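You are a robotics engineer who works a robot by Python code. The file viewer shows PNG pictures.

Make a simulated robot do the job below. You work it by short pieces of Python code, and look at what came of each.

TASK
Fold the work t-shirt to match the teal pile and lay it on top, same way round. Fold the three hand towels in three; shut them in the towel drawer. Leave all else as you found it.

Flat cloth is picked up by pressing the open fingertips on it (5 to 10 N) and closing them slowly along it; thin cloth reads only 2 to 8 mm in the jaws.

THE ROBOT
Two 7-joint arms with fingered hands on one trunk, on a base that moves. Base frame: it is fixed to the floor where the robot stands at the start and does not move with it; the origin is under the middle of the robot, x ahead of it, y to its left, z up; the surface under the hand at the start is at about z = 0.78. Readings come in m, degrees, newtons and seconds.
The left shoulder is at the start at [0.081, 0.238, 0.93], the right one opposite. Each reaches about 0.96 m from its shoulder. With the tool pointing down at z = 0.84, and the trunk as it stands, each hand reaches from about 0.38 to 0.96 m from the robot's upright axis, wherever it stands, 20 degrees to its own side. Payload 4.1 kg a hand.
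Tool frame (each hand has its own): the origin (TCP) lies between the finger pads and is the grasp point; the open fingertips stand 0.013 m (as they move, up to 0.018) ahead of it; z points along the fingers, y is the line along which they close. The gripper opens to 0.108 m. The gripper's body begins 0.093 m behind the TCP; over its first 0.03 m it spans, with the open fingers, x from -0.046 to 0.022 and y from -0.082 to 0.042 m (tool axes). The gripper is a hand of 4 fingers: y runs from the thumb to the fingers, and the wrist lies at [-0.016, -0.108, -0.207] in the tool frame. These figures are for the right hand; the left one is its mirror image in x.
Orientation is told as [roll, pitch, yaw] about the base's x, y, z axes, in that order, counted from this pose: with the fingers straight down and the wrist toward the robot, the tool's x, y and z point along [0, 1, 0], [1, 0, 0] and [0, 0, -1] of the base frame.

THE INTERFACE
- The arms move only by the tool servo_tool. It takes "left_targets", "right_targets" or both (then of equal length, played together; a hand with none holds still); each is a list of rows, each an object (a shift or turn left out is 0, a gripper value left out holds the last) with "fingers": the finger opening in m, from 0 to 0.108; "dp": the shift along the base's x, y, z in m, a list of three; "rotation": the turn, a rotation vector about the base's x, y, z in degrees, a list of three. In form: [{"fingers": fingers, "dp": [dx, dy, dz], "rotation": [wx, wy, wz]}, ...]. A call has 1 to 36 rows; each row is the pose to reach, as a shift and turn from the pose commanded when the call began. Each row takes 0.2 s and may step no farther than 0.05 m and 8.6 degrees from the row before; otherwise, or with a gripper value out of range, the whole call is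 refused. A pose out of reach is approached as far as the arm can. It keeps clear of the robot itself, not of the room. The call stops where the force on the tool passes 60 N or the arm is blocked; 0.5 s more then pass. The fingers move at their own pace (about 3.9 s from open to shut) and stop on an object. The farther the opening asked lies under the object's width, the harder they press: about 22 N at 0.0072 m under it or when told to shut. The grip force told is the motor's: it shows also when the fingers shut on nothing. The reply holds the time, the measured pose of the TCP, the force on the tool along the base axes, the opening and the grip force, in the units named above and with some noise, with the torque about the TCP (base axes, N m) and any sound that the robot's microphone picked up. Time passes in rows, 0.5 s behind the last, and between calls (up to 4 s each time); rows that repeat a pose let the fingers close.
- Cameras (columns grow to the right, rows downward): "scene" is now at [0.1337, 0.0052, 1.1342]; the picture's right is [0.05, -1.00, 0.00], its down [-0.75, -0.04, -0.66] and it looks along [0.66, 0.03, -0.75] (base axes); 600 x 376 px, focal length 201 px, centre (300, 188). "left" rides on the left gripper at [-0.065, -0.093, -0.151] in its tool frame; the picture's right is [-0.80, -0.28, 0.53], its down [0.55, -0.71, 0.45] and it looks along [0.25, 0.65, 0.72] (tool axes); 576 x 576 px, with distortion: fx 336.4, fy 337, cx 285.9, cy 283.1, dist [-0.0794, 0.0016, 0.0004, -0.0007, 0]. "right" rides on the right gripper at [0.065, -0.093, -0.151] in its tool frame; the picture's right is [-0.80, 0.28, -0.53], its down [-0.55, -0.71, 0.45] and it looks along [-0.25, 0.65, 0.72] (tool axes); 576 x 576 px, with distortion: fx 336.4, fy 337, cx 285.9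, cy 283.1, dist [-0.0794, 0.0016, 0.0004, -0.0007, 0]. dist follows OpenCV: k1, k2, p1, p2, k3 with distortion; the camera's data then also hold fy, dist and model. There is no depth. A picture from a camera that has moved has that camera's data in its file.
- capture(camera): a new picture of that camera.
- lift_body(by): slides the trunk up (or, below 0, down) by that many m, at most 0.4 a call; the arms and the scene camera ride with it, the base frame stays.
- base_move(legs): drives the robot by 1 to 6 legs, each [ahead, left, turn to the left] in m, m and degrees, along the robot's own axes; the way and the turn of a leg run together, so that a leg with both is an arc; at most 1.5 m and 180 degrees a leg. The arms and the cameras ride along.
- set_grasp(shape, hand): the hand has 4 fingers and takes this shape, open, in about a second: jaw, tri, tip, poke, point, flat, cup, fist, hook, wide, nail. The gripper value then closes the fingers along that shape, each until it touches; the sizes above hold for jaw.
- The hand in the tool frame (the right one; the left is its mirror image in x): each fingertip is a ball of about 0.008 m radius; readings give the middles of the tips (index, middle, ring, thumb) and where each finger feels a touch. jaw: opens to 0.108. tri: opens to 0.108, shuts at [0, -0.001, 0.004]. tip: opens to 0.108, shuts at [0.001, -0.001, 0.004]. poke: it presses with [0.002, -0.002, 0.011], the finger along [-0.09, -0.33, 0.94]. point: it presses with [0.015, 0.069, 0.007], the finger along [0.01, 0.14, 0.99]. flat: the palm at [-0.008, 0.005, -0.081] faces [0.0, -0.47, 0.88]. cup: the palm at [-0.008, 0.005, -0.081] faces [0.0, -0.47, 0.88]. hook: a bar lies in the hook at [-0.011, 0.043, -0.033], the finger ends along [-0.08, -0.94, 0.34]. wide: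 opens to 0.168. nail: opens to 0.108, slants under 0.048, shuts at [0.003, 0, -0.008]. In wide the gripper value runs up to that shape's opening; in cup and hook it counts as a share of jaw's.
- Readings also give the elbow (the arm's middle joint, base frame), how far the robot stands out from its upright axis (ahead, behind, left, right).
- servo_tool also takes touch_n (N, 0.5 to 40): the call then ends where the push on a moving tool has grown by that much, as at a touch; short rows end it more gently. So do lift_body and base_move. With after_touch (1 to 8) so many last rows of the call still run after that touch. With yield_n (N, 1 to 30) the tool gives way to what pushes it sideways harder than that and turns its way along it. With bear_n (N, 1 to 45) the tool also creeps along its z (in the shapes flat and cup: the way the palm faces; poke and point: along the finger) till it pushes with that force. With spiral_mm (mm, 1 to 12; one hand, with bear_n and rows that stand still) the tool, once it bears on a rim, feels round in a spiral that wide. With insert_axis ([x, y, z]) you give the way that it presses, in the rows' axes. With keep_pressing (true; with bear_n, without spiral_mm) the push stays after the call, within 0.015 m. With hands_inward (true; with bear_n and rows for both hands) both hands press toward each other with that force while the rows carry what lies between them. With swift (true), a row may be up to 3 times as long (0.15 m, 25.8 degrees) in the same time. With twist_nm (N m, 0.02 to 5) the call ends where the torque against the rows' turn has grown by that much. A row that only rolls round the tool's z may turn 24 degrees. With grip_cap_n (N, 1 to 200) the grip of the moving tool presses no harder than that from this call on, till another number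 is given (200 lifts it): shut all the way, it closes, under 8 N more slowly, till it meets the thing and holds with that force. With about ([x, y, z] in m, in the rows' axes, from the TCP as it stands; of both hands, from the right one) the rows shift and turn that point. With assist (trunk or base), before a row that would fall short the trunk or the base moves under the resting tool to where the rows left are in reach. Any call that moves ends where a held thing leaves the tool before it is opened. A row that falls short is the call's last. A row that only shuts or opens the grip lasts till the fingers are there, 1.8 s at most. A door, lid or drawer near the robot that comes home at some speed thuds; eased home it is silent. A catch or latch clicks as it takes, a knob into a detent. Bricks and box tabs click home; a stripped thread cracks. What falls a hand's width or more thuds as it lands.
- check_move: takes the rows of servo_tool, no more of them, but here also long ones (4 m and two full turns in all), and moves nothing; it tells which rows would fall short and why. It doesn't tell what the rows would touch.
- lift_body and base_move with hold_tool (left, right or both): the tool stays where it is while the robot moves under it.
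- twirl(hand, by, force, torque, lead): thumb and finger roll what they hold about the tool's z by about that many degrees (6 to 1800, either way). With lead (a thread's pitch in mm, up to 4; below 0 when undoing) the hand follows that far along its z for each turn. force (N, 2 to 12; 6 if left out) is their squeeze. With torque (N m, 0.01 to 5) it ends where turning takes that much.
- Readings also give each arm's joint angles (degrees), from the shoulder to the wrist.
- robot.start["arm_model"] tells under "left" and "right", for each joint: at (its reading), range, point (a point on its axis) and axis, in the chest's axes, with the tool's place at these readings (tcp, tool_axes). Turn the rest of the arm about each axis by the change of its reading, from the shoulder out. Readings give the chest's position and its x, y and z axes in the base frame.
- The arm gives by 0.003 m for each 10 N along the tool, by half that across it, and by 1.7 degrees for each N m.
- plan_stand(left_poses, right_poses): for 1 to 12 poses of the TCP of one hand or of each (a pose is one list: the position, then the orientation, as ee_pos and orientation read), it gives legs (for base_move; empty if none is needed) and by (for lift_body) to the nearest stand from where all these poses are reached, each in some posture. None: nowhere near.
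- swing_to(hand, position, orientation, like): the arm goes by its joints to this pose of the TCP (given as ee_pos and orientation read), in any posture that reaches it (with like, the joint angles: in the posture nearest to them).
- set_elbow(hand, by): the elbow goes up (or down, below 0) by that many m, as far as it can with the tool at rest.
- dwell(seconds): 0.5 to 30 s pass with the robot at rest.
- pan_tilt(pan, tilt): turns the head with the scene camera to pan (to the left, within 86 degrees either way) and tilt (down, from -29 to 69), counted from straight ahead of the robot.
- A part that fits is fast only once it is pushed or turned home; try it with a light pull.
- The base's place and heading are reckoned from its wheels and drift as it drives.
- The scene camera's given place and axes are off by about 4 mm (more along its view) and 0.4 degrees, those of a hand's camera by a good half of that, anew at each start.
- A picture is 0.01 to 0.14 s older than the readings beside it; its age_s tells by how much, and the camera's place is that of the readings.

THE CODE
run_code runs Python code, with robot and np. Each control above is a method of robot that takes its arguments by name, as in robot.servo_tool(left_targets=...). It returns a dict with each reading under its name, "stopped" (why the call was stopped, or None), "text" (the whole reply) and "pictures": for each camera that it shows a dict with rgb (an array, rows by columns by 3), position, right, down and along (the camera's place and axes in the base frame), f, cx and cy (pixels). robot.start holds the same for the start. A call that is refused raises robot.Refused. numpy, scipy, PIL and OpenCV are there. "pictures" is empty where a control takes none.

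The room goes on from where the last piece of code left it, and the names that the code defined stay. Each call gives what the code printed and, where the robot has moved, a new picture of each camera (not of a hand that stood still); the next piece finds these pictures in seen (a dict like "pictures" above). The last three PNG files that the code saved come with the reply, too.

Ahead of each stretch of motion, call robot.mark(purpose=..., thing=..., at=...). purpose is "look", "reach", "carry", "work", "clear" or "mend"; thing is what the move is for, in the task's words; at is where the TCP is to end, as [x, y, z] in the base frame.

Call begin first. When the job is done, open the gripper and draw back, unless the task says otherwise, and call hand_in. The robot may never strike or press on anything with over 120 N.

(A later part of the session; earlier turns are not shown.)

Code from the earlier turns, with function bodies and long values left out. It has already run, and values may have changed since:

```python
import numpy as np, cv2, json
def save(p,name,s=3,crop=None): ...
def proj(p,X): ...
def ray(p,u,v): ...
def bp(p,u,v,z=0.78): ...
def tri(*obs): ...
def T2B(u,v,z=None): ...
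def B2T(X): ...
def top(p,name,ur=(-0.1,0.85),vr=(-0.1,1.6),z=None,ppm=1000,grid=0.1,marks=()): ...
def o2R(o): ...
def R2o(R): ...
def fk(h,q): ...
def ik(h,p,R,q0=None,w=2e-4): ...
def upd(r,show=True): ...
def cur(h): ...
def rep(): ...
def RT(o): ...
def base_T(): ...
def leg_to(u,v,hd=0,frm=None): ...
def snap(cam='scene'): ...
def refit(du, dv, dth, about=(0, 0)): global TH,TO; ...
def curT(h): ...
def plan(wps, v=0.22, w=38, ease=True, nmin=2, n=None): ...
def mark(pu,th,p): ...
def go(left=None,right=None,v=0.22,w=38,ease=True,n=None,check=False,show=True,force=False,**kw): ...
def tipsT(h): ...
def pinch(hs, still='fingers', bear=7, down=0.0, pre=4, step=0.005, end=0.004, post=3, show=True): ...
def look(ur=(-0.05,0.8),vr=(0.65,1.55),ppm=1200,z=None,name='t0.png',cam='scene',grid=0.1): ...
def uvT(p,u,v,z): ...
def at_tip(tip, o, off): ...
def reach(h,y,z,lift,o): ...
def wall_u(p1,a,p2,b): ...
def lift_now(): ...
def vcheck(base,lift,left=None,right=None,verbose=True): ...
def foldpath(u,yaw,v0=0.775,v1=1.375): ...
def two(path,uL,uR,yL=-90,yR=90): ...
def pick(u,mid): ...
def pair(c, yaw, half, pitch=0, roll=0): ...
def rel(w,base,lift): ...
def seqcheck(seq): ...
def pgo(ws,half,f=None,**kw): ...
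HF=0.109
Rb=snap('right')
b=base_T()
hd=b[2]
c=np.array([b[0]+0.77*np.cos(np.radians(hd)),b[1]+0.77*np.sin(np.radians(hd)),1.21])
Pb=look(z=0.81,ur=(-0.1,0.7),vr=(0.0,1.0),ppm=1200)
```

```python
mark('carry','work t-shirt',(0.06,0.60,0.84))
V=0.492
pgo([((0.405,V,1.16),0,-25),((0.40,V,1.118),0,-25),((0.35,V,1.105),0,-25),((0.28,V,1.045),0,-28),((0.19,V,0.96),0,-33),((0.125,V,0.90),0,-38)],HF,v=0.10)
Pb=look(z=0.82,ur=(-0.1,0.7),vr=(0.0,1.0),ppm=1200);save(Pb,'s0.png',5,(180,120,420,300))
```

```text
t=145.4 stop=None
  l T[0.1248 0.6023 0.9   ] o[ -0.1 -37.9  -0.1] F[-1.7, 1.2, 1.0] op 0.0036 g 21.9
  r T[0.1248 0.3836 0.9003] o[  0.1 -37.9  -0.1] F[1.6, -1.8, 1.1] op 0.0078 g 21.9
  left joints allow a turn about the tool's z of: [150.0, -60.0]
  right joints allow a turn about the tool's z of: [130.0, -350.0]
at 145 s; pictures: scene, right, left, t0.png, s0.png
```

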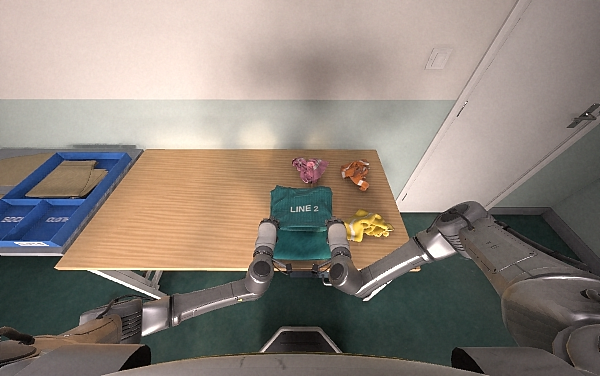

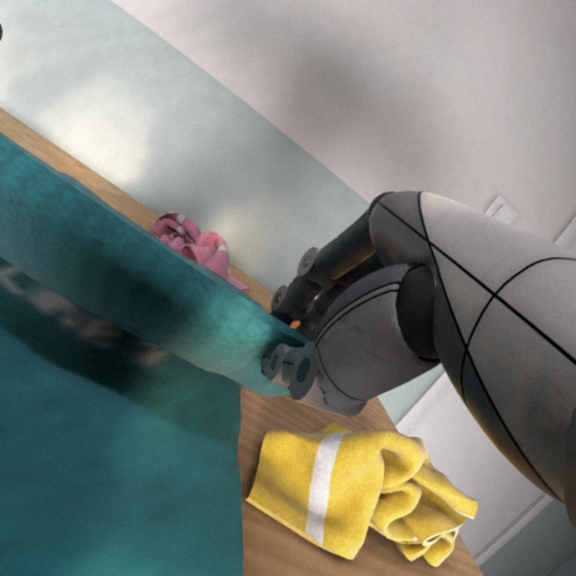

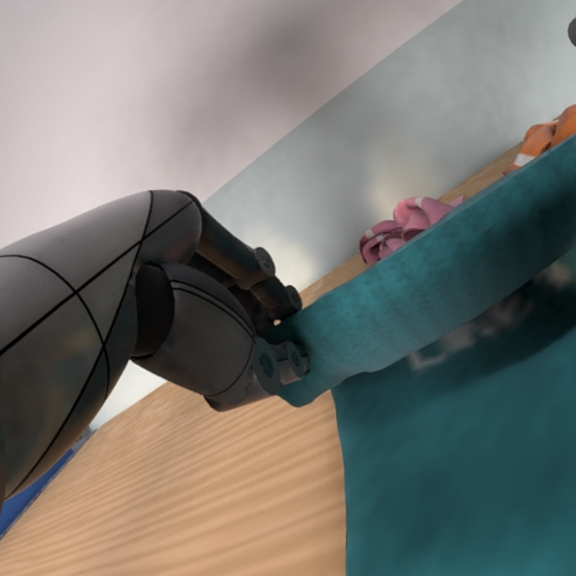

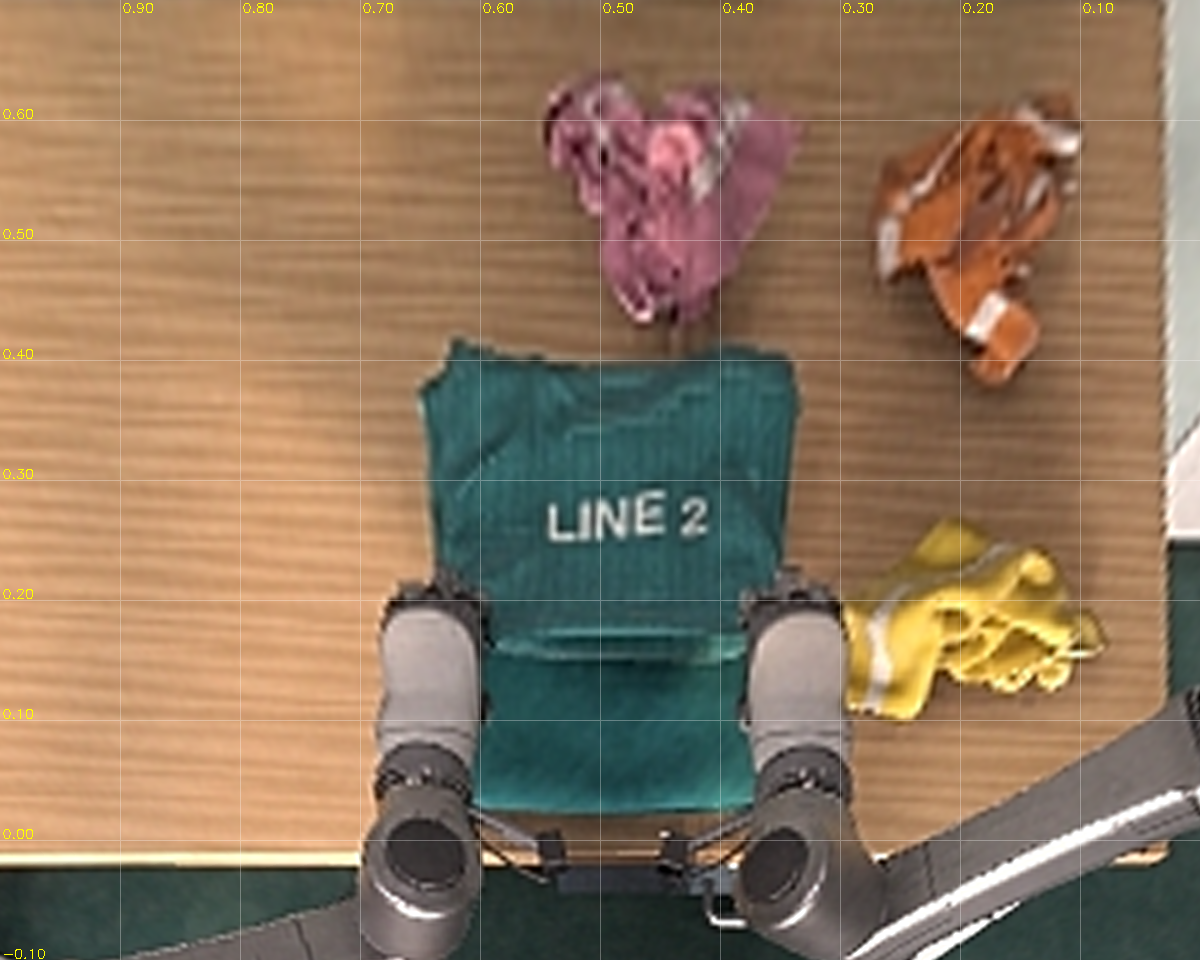

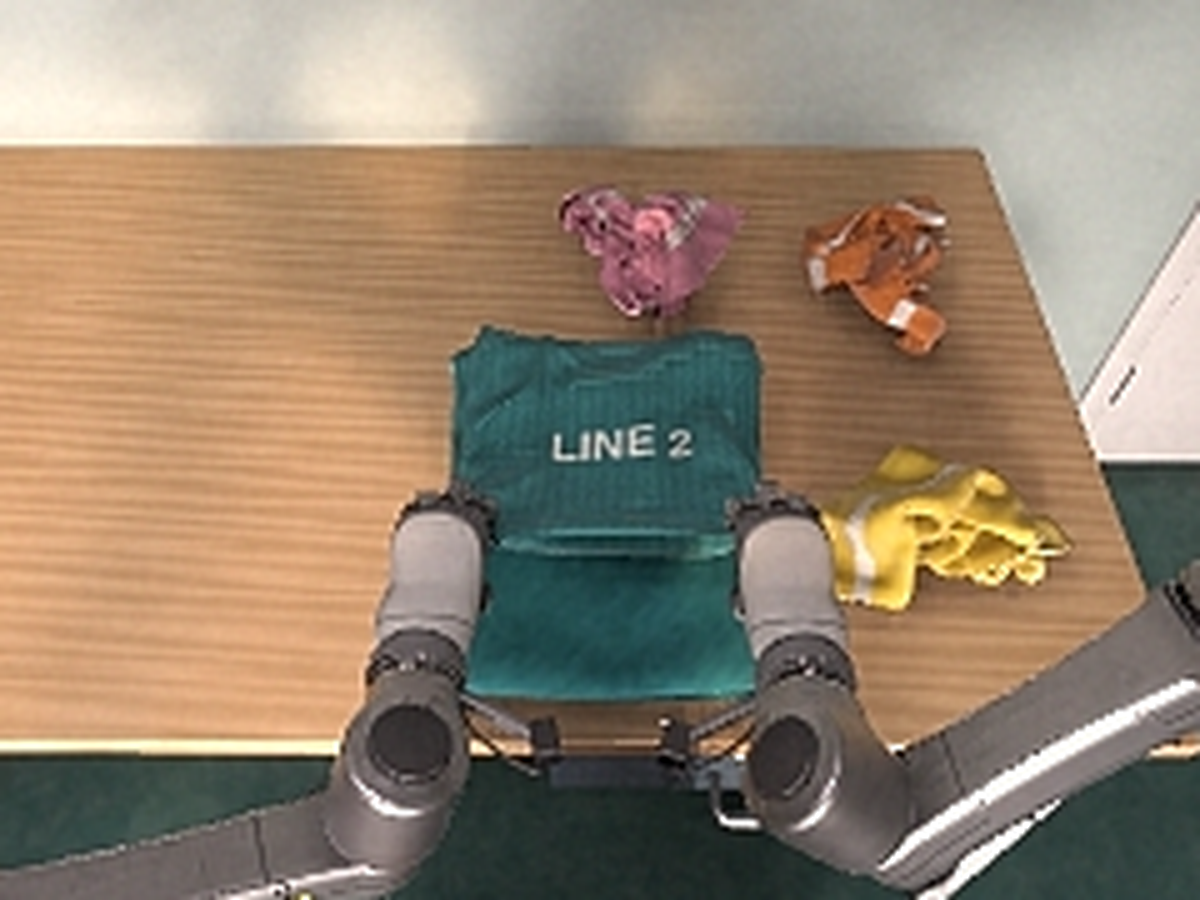

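```python
pgo([((0.085,V,0.868),0,-42),((0.05,V,0.842),0,-45)],HF,v=0.07)
Pb=look(z=0.825,ur=(-0.1,0.5),vr=(0.2,0.8),ppm=2000,grid=0.05);save(Pb,'s0.png',8,(230,160,370,290))
```

```text
t=147.8 stop=None
  l T[0.0498 0.6012 0.842 ] o[  0.2 -44.9  -0.3] F[1.4, 2.0, 0.4] op 0.0036 g 22.0
  r T[0.0496 0.383  0.842 ] o[ -0.1 -44.9   0.2] F[1.8, -1.6, 1.3] op 0.0067 g 21.8
  left joints allow a turn about the tool's z of: [310.0, -110.0]
  right joints allow a turn about the tool's z of: [120.0, -300.0]
at 148 s; pictures: scene, right, left, t0.png, s0.png
```

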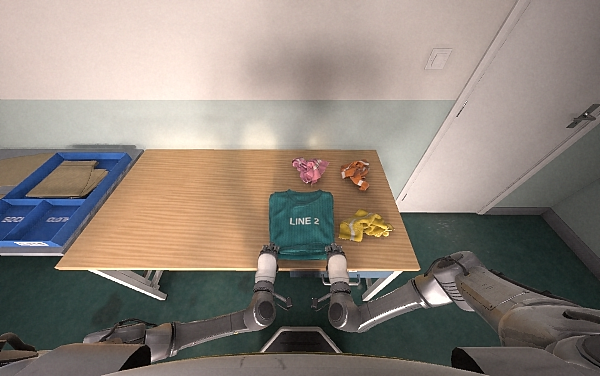

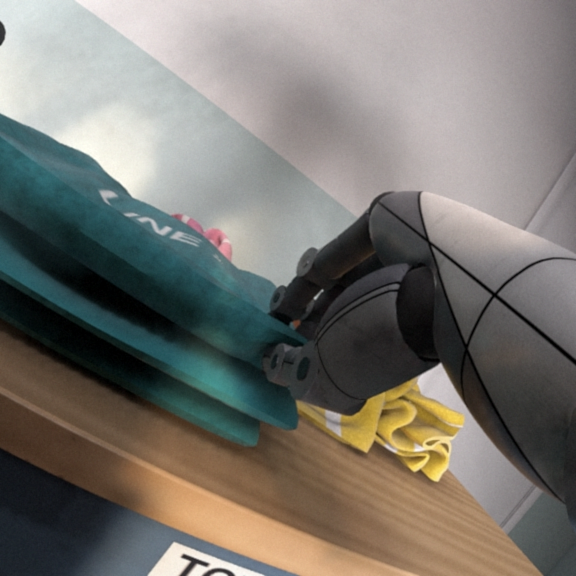

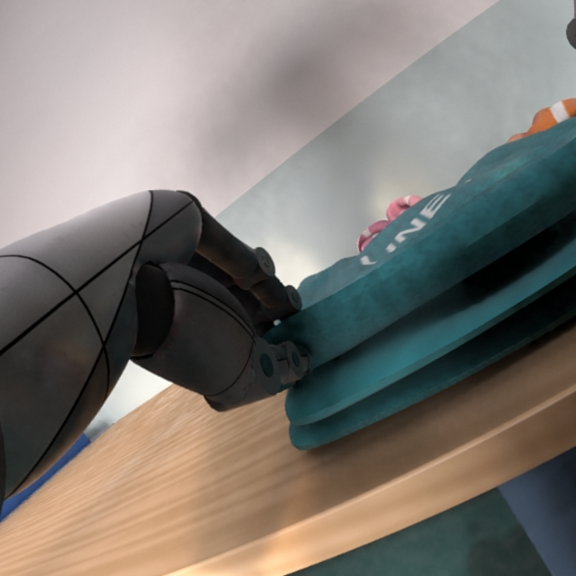

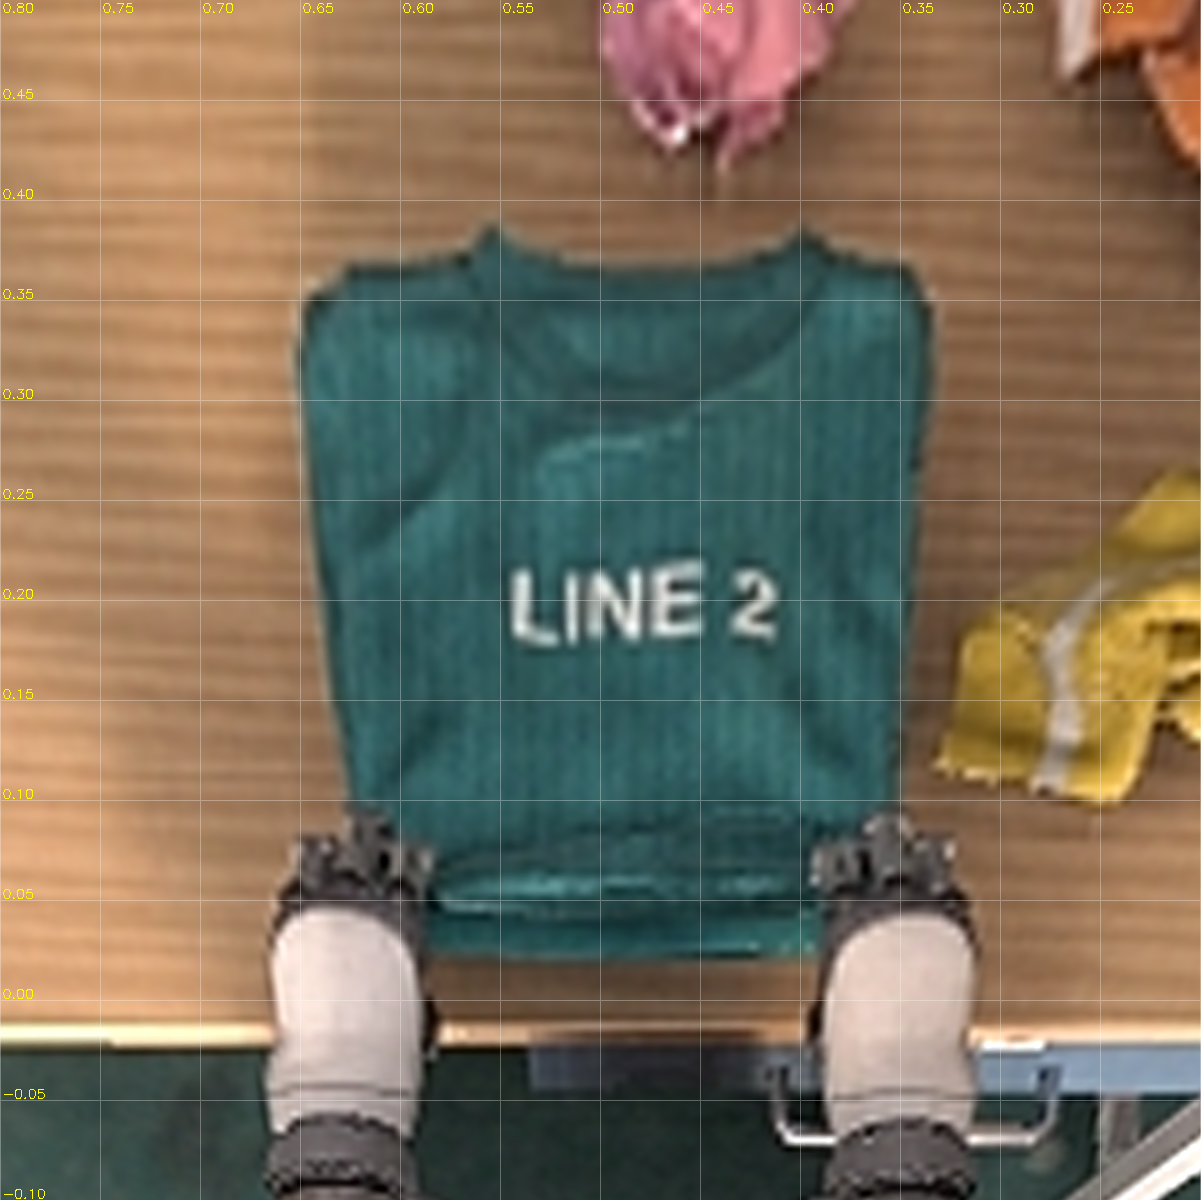

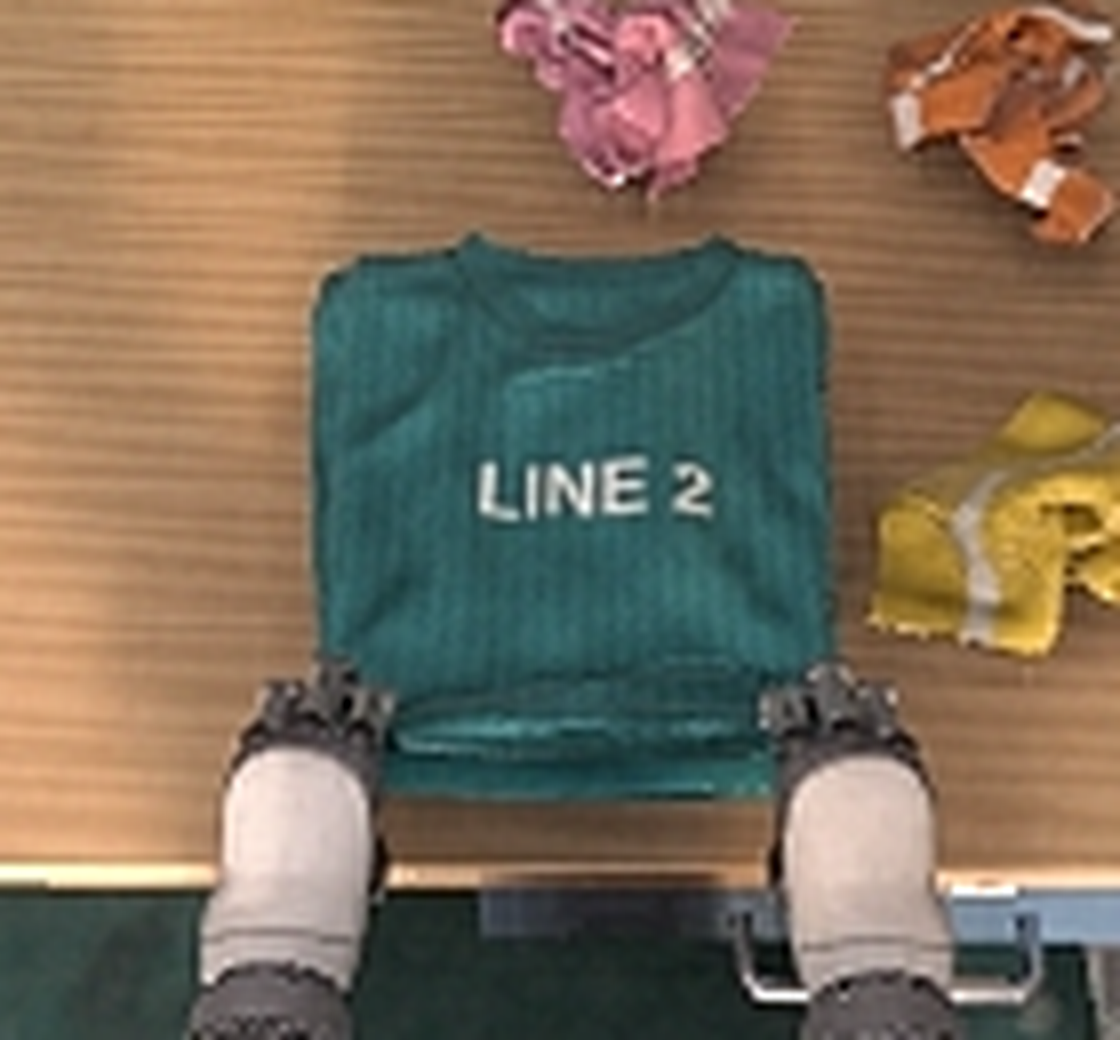

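```python
mark('clear','work t-shirt',(-0.06,0.62,0.87))
pgo([((0.046,V,0.841),0,-45)],HF,f=0.03,n=6,ease=False,show=False)
go([((0.02,V+HF,0.841),(0,-45,0),0.036),((-0.02,V+HF+0.005,0.845),(0,-45,0),0.04),((-0.045,V+HF+0.05,0.90),(0,-35,0),0.04)],[((0.02,V-HF,0.841),(0,-45,0),0.036),((-0.02,V-HF-0.005,0.845),(0,-45,0),0.04),((-0.045,V-HF-0.05,0.90),(0,-35,0),0.04)],v=0.08)
Pb=look(z=0.83,ur=(-0.1,0.5),vr=(0.2,0.8),ppm=2000,grid=0.05)
```

```text
t=153.6 stop=None
  l T[-0.0456  0.6518  0.8977] o[ -0.3 -34.8   0.3] F[-0.8, 2.2, 1.0] op 0.0370 g 0.1
  r T[-0.0438  0.3333  0.8986] o[  0.  -35.1  -0.3] F[0.5, -0.7, 1.6] op 0.0393 g 0.1
  left joints allow a turn about the tool's z of: [290.0, -130.0]
  right joints allow a turn about the tool's z of: [140.0, -290.0]
at 154 s; pictures: scene, right, left, t0.png
```

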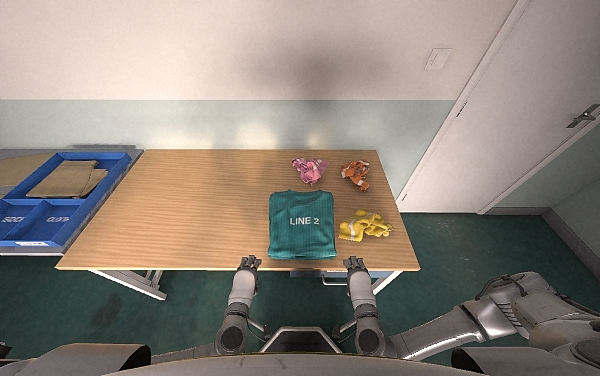

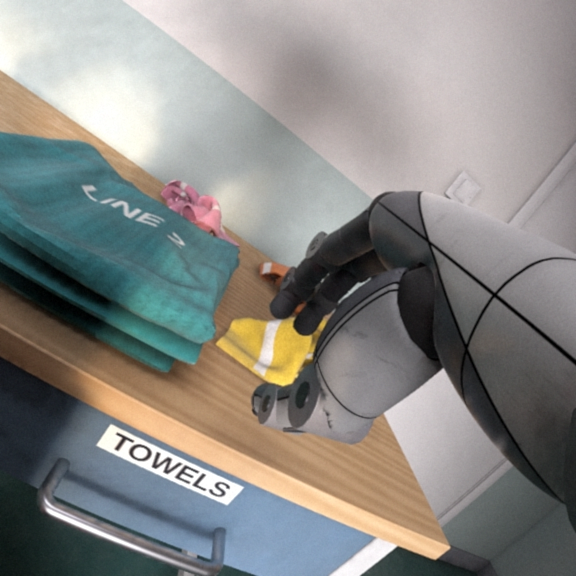

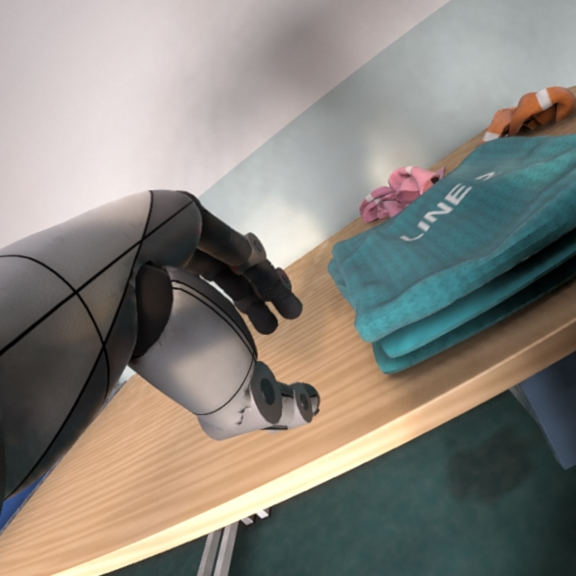

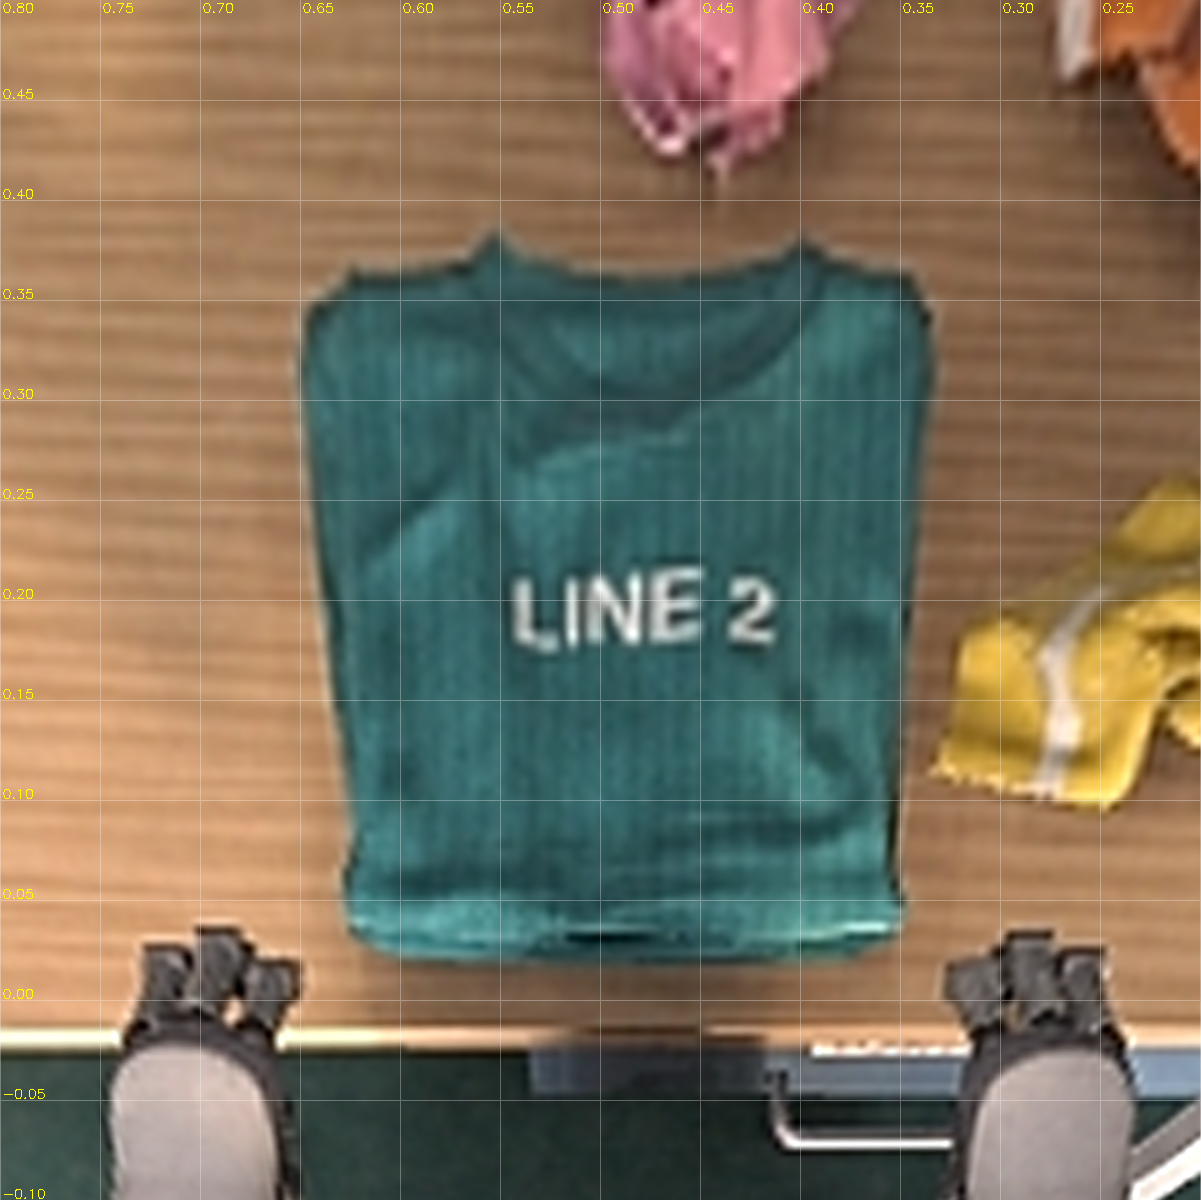

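```python
Lw=[((0.08,0.70,0.93),(0,-15,-25),0.02),((0.26,0.71,0.91),(0,0,-70),0.0)]
Rw=[((0.08,0.28,0.93),(0,-15,25),0.02),((0.26,0.275,0.91),(0,0,70),0.0)]
mark('work','work t-shirt',(0.29,0.645,0.825));go(Lw,Rw,v=0.16)
Pb=snap();Lb=snap('left');Rb=snap('right')
top(Lb,'t0.png',ur=(-0.05,0.5),vr=(0.25,0.75),ppm=1800,grid=0.05,z=0.83);top(Rb,'t1.png',ur=(-0.05,0.5),vr=(0.25,0.75),ppm=1800,grid=0.05,z=0.83)
```

```text
t=157.2 stop=None
  l T[0.2606 0.7097 0.9094] o[  0.   -0.2 -70. ] F[-1.7, 2.7, 0.2] op 0.0000 g 3.6
  r T[0.2605 0.2751 0.9095] o[ 0.3  0.2 70. ] F[-0.2, 0.2, 0.1] op 0.0000 g 3.0
  left joints allow a turn about the tool's z of: [50.0, -210.0]
  right joints allow a turn about the tool's z of: [30.0, -40.0]
at 157 s; pictures: scene, right, left, t0.png, t1.png
```

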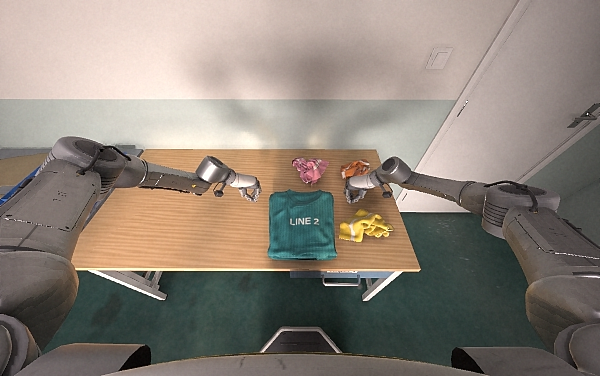

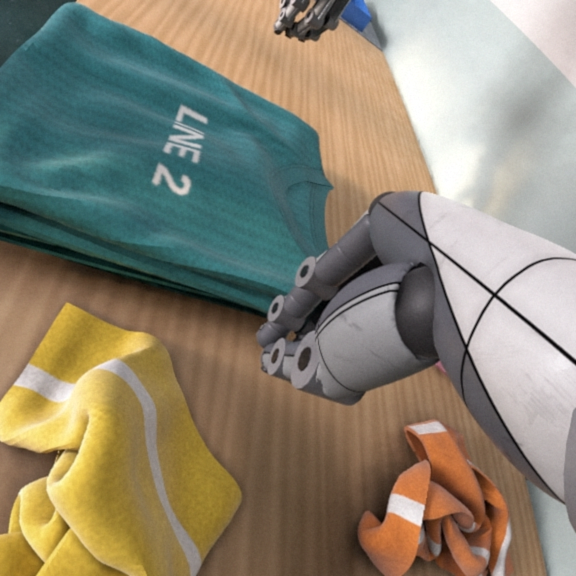

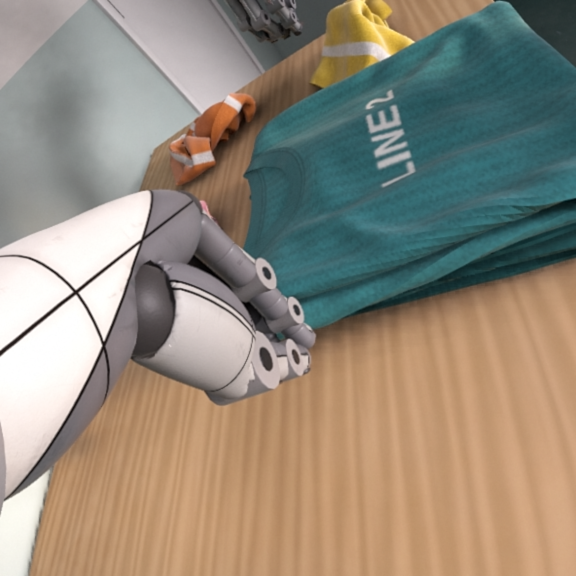

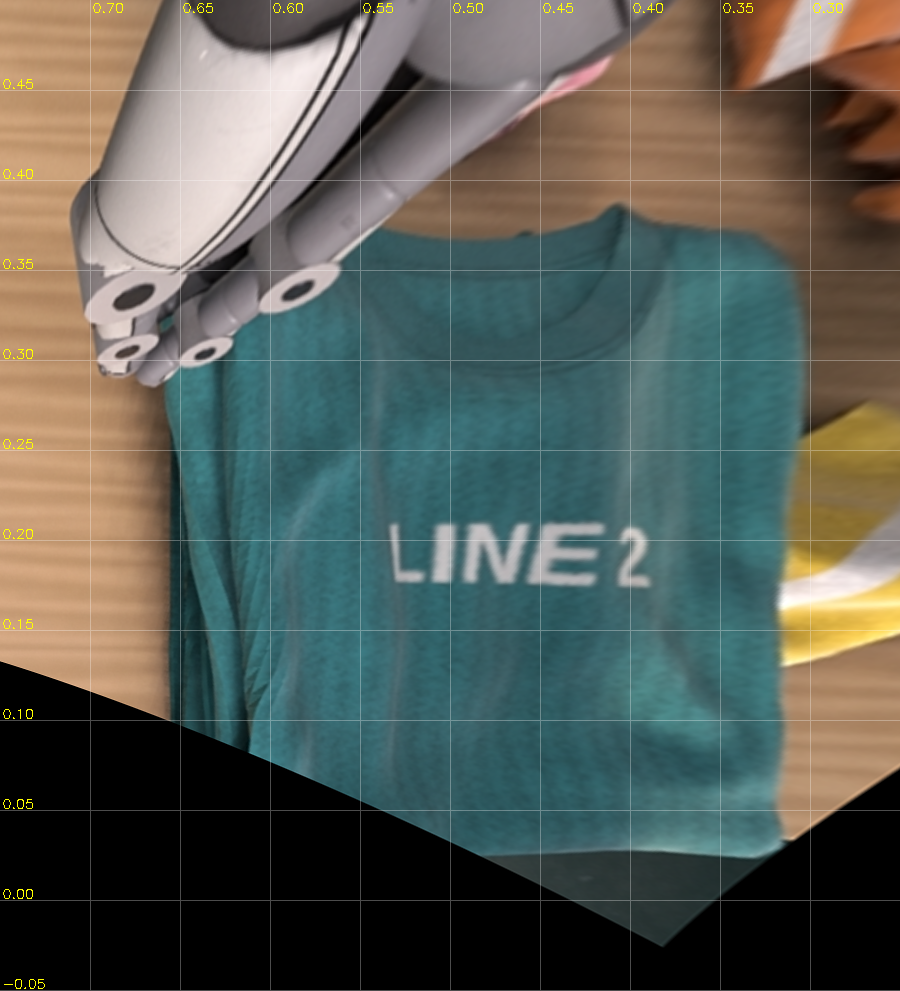

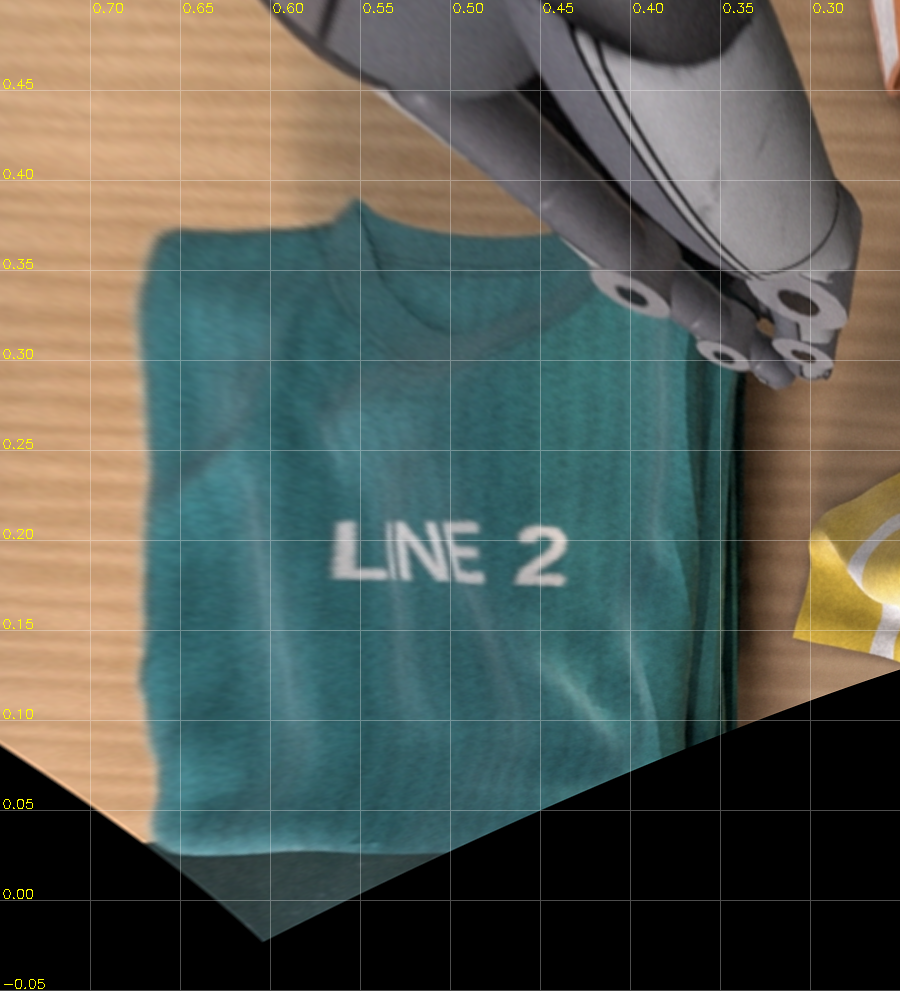

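```python
oL=(0,-28,-90);oR=(0,-28,90);ft=(0,0.008,0.004)
Lw=[(at_tip(t,oL,ft),oL) for t in [(0.305,0.69,0.85),(0.305,0.672,0.819),(0.305,0.63,0.82)]]
Rw=[(at_tip(t,oR,ft),oR) for t in [(0.305,0.295,0.85),(0.305,0.312,0.819),(0.305,0.35,0.82)]]
go(Lw[:2],Rw[:2],v=0.1,show=False);go(Lw[2:],Rw[2:],v=0.03)
Pb=look(z=0.83,ur=(-0.1,0.5),vr=(0.2,0.8),ppm=2000,grid=0.05)
```

```text
Traceback (most recent call last):
  File "code52", line 4, in <module>
    go(Lw[:2],Rw[:2],v=0.1,show=False);go(Lw[2:],Rw[2:],v=0.03)
    ~~^^^^^^^^^^^^^^^^^^^^^^^^^^^^^^^^
  File "code10", line 8, in go
    if 'short' in txt and not force: raise RuntimeError(txt)
                                     ^^^^^^^^^^^^^^^^^^^^^^^
RuntimeError: left hand would fall short: row 4, 5, 6, 7, 8, 9, 10 (row 4: the arm is stretched; short by 0.007 m and 3.0 degrees; the last pose is in reach with the trunk moved by -0.3 m; with assist the robot looks for a place from which the rows are in reach)
right hand would fall short: row 4, 5, 6, 7, 8, 9, 10 (row 4: the arm is stretched; short by 0.011 m and 6.0 degrees; the last pose is in reach with the trunk moved by -0.3 m; with assist the robot looks for a place from which the rows are in reach)
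at 157 s; pictures: scene
```

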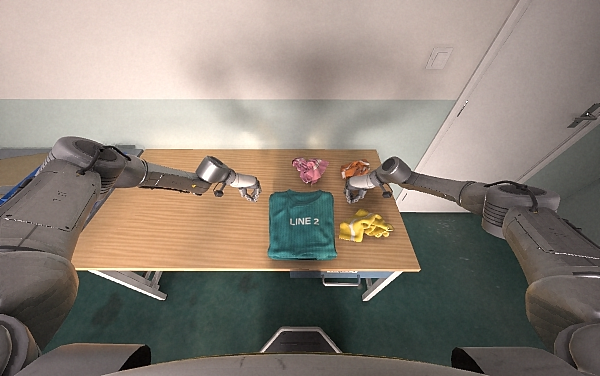

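```python
upd(robot.base_move(legs=[[0.15,0,0]],hold_tool='both'));print(base_T())
Pb=look(z=0.83,ur=(-0.1,0.5),vr=(0.2,0.8),ppm=2000,grid=0.05)
go(Lw,Rw,check=True)
```

```text
t=161.5 stop=None
  l T[0.261  0.7085 0.9102] o[  0.   -0.2 -70. ] F[-0.1, 1.9, 0.1] op 0.0000 g 3.3
  r T[0.2596 0.2742 0.91  ] o[ 0.3  0.2 70. ] F[1.1, 0.1, 0.7] op 0.0000 g 2.9
[-0.2556  0.4929  0.15  ]
10 every row is in reach
at 161 s; pictures: scene, t0.png
```

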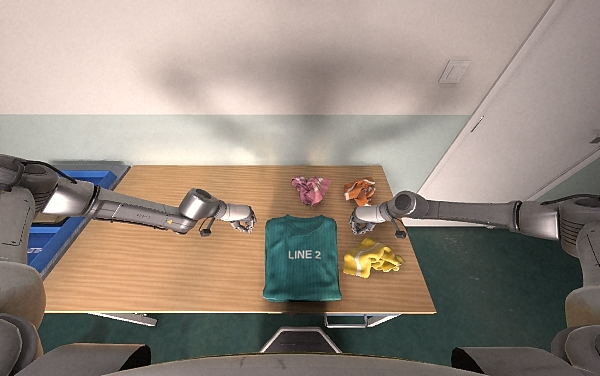

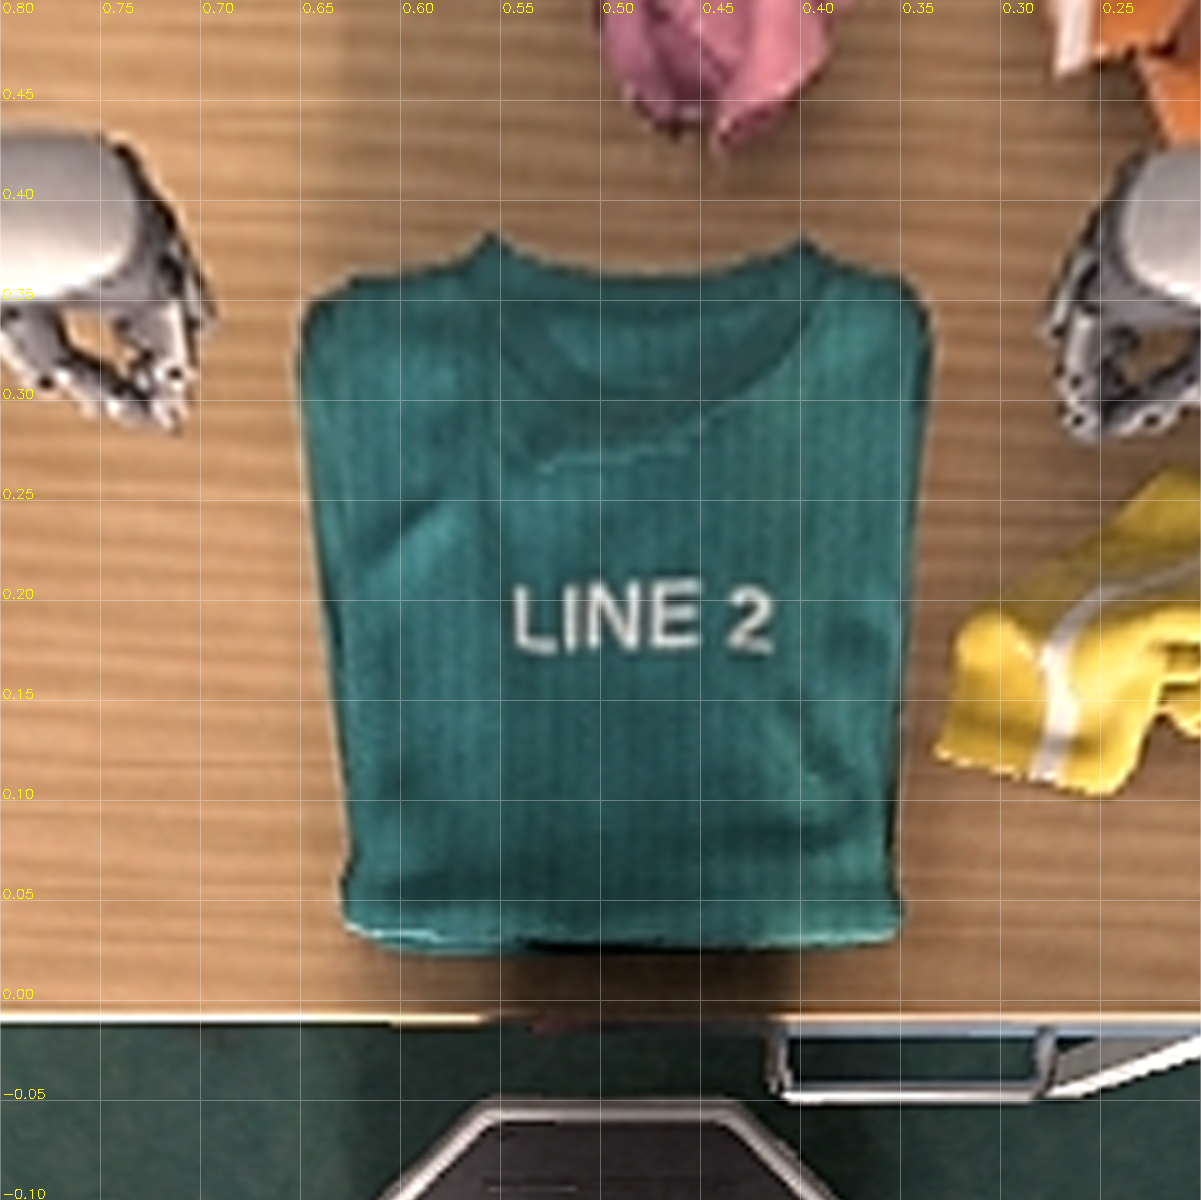

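```python
go(Lw[:2],Rw[:2],v=0.1,show=False);go(Lw[2:],Rw[2:],v=0.03)
Pb=look(z=0.83,ur=(-0.1,0.5),vr=(0.2,0.8),ppm=2000,grid=0.05)
```

```text
t=167.0 stop=None
  l T[0.3058 0.6442 0.8195] o[ -0.1 -27.6 -89.8] F[-7.1, 14.2, 1.0] op 0.0000 g 21.7
  r T[0.3058 0.3367 0.8208] o[  0.1 -27.9  89.8] F[4.8, -13.7, 2.6] op 0.0000 g 21.8
  left joints allow a turn about the tool's z of: [30.0, -270.0]
  right joints allow a turn about the tool's z of: [270.0, -30.0]
at 167 s; pictures: scene, right, left, t0.png
```

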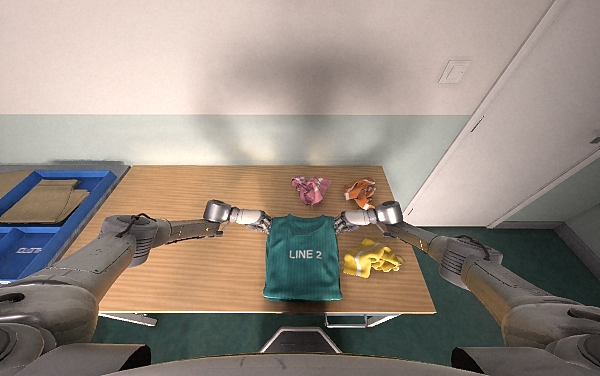

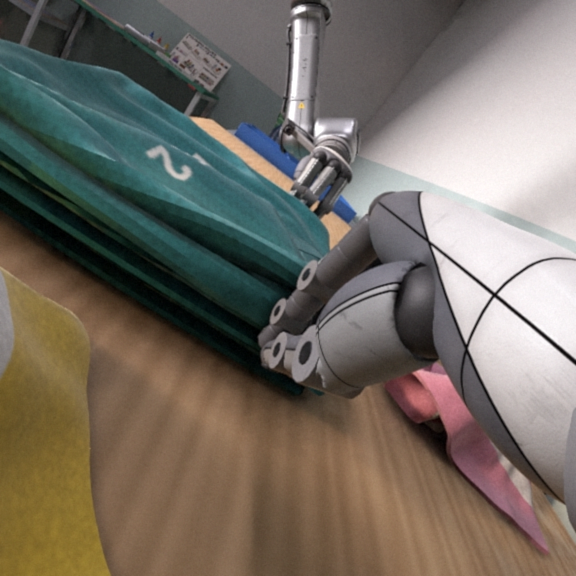

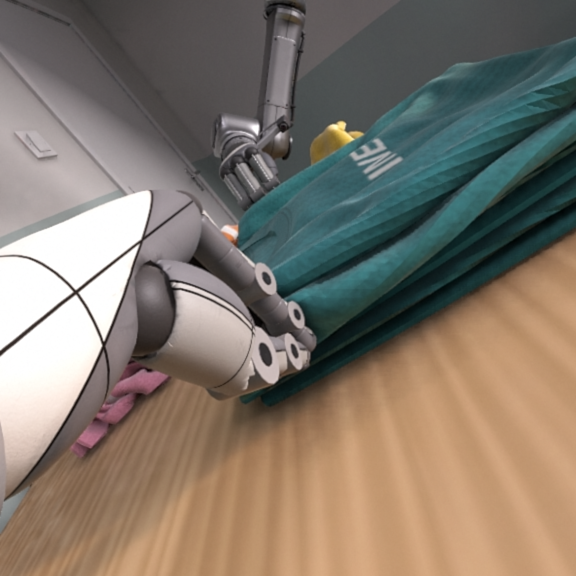

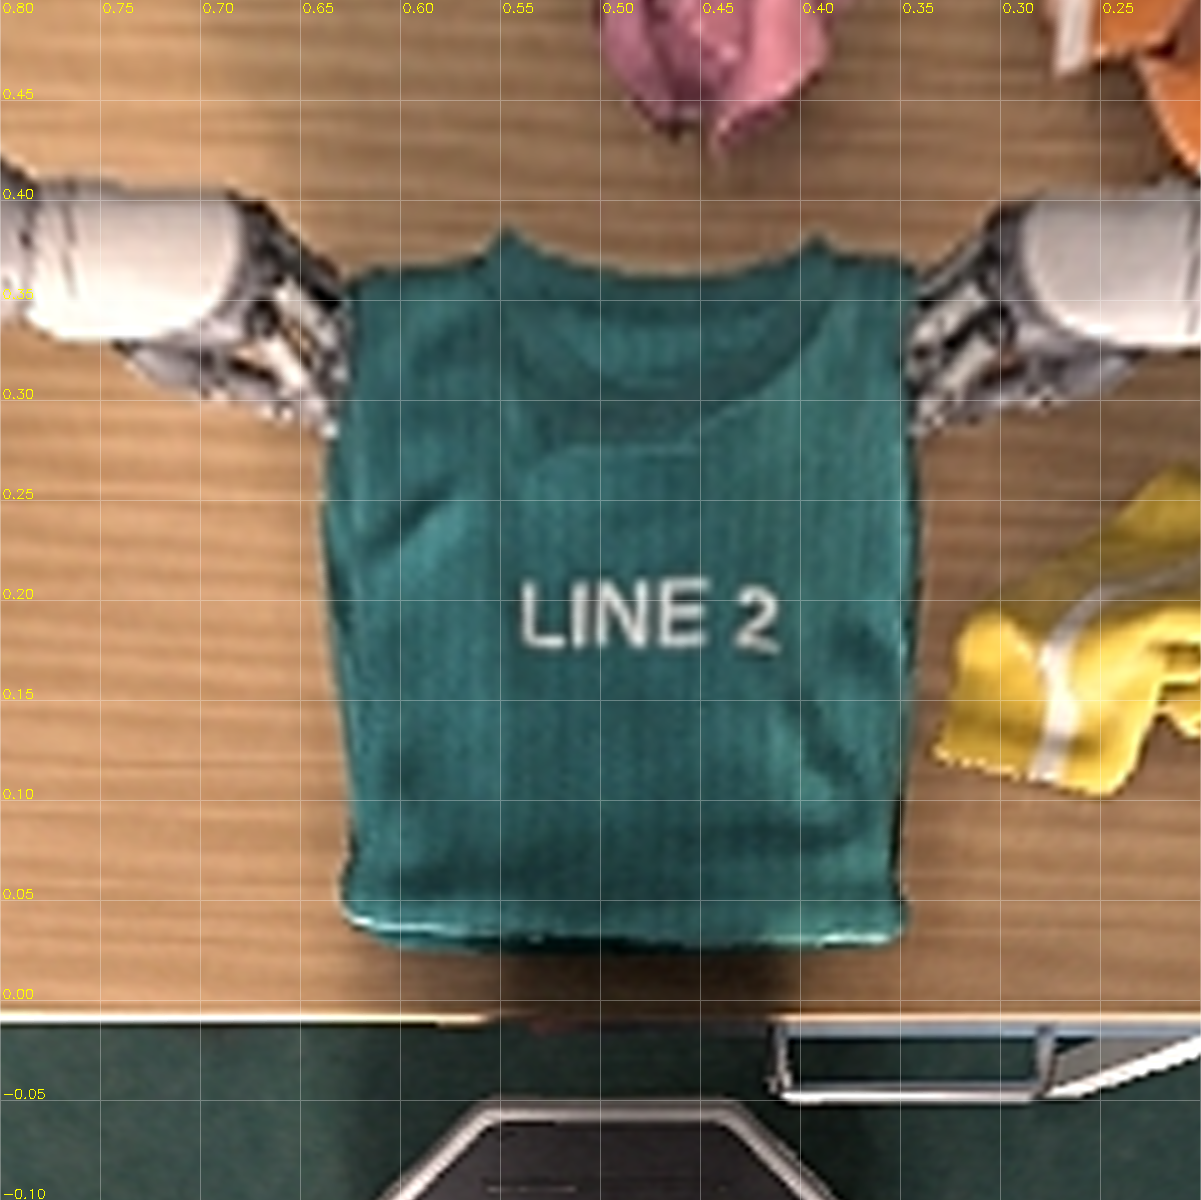

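```python
mark('clear','work t-shirt',(0.36,0.72,0.95))
Lw=[((0.306,0.675,0.823),oL),((0.33,0.72,0.88),(0,-15,-75),0.02),((0.36,0.73,0.96),(0,0,-55),0.04)]
Rw=[((0.306,0.305,0.824),oR),((0.32,0.27,0.89),(0,-15,70),0.02),((0.33,0.24,0.97),(0,0,45),0.04)]
go(Lw,Rw,v=0.12)
Pb=look(z=0.835,ur=(-0.1,0.5),vr=(0.2,0.8),ppm=2000,grid=0.05);Lb=snap('left');Rb=snap('right')
```

```text
t=170.7 stop=None
  l T[0.3587 0.7245 0.9599] o[  0.1  -0.7 -55.2] F[-1.2, 0.8, 0.2] op 0.0376 g 0.0
  r T[0.3295 0.2447 0.9684] o[ 0.1 -0.2 45.2] F[-0.6, -0.4, -0.1] op 0.0384 g 0.1
  left joints allow a turn about the tool's z of: [310.0, -160.0]
  right joints allow a turn about the tool's z of: [10.0, -360.0]
at 171 s; pictures: scene, right, left, t0.png
```

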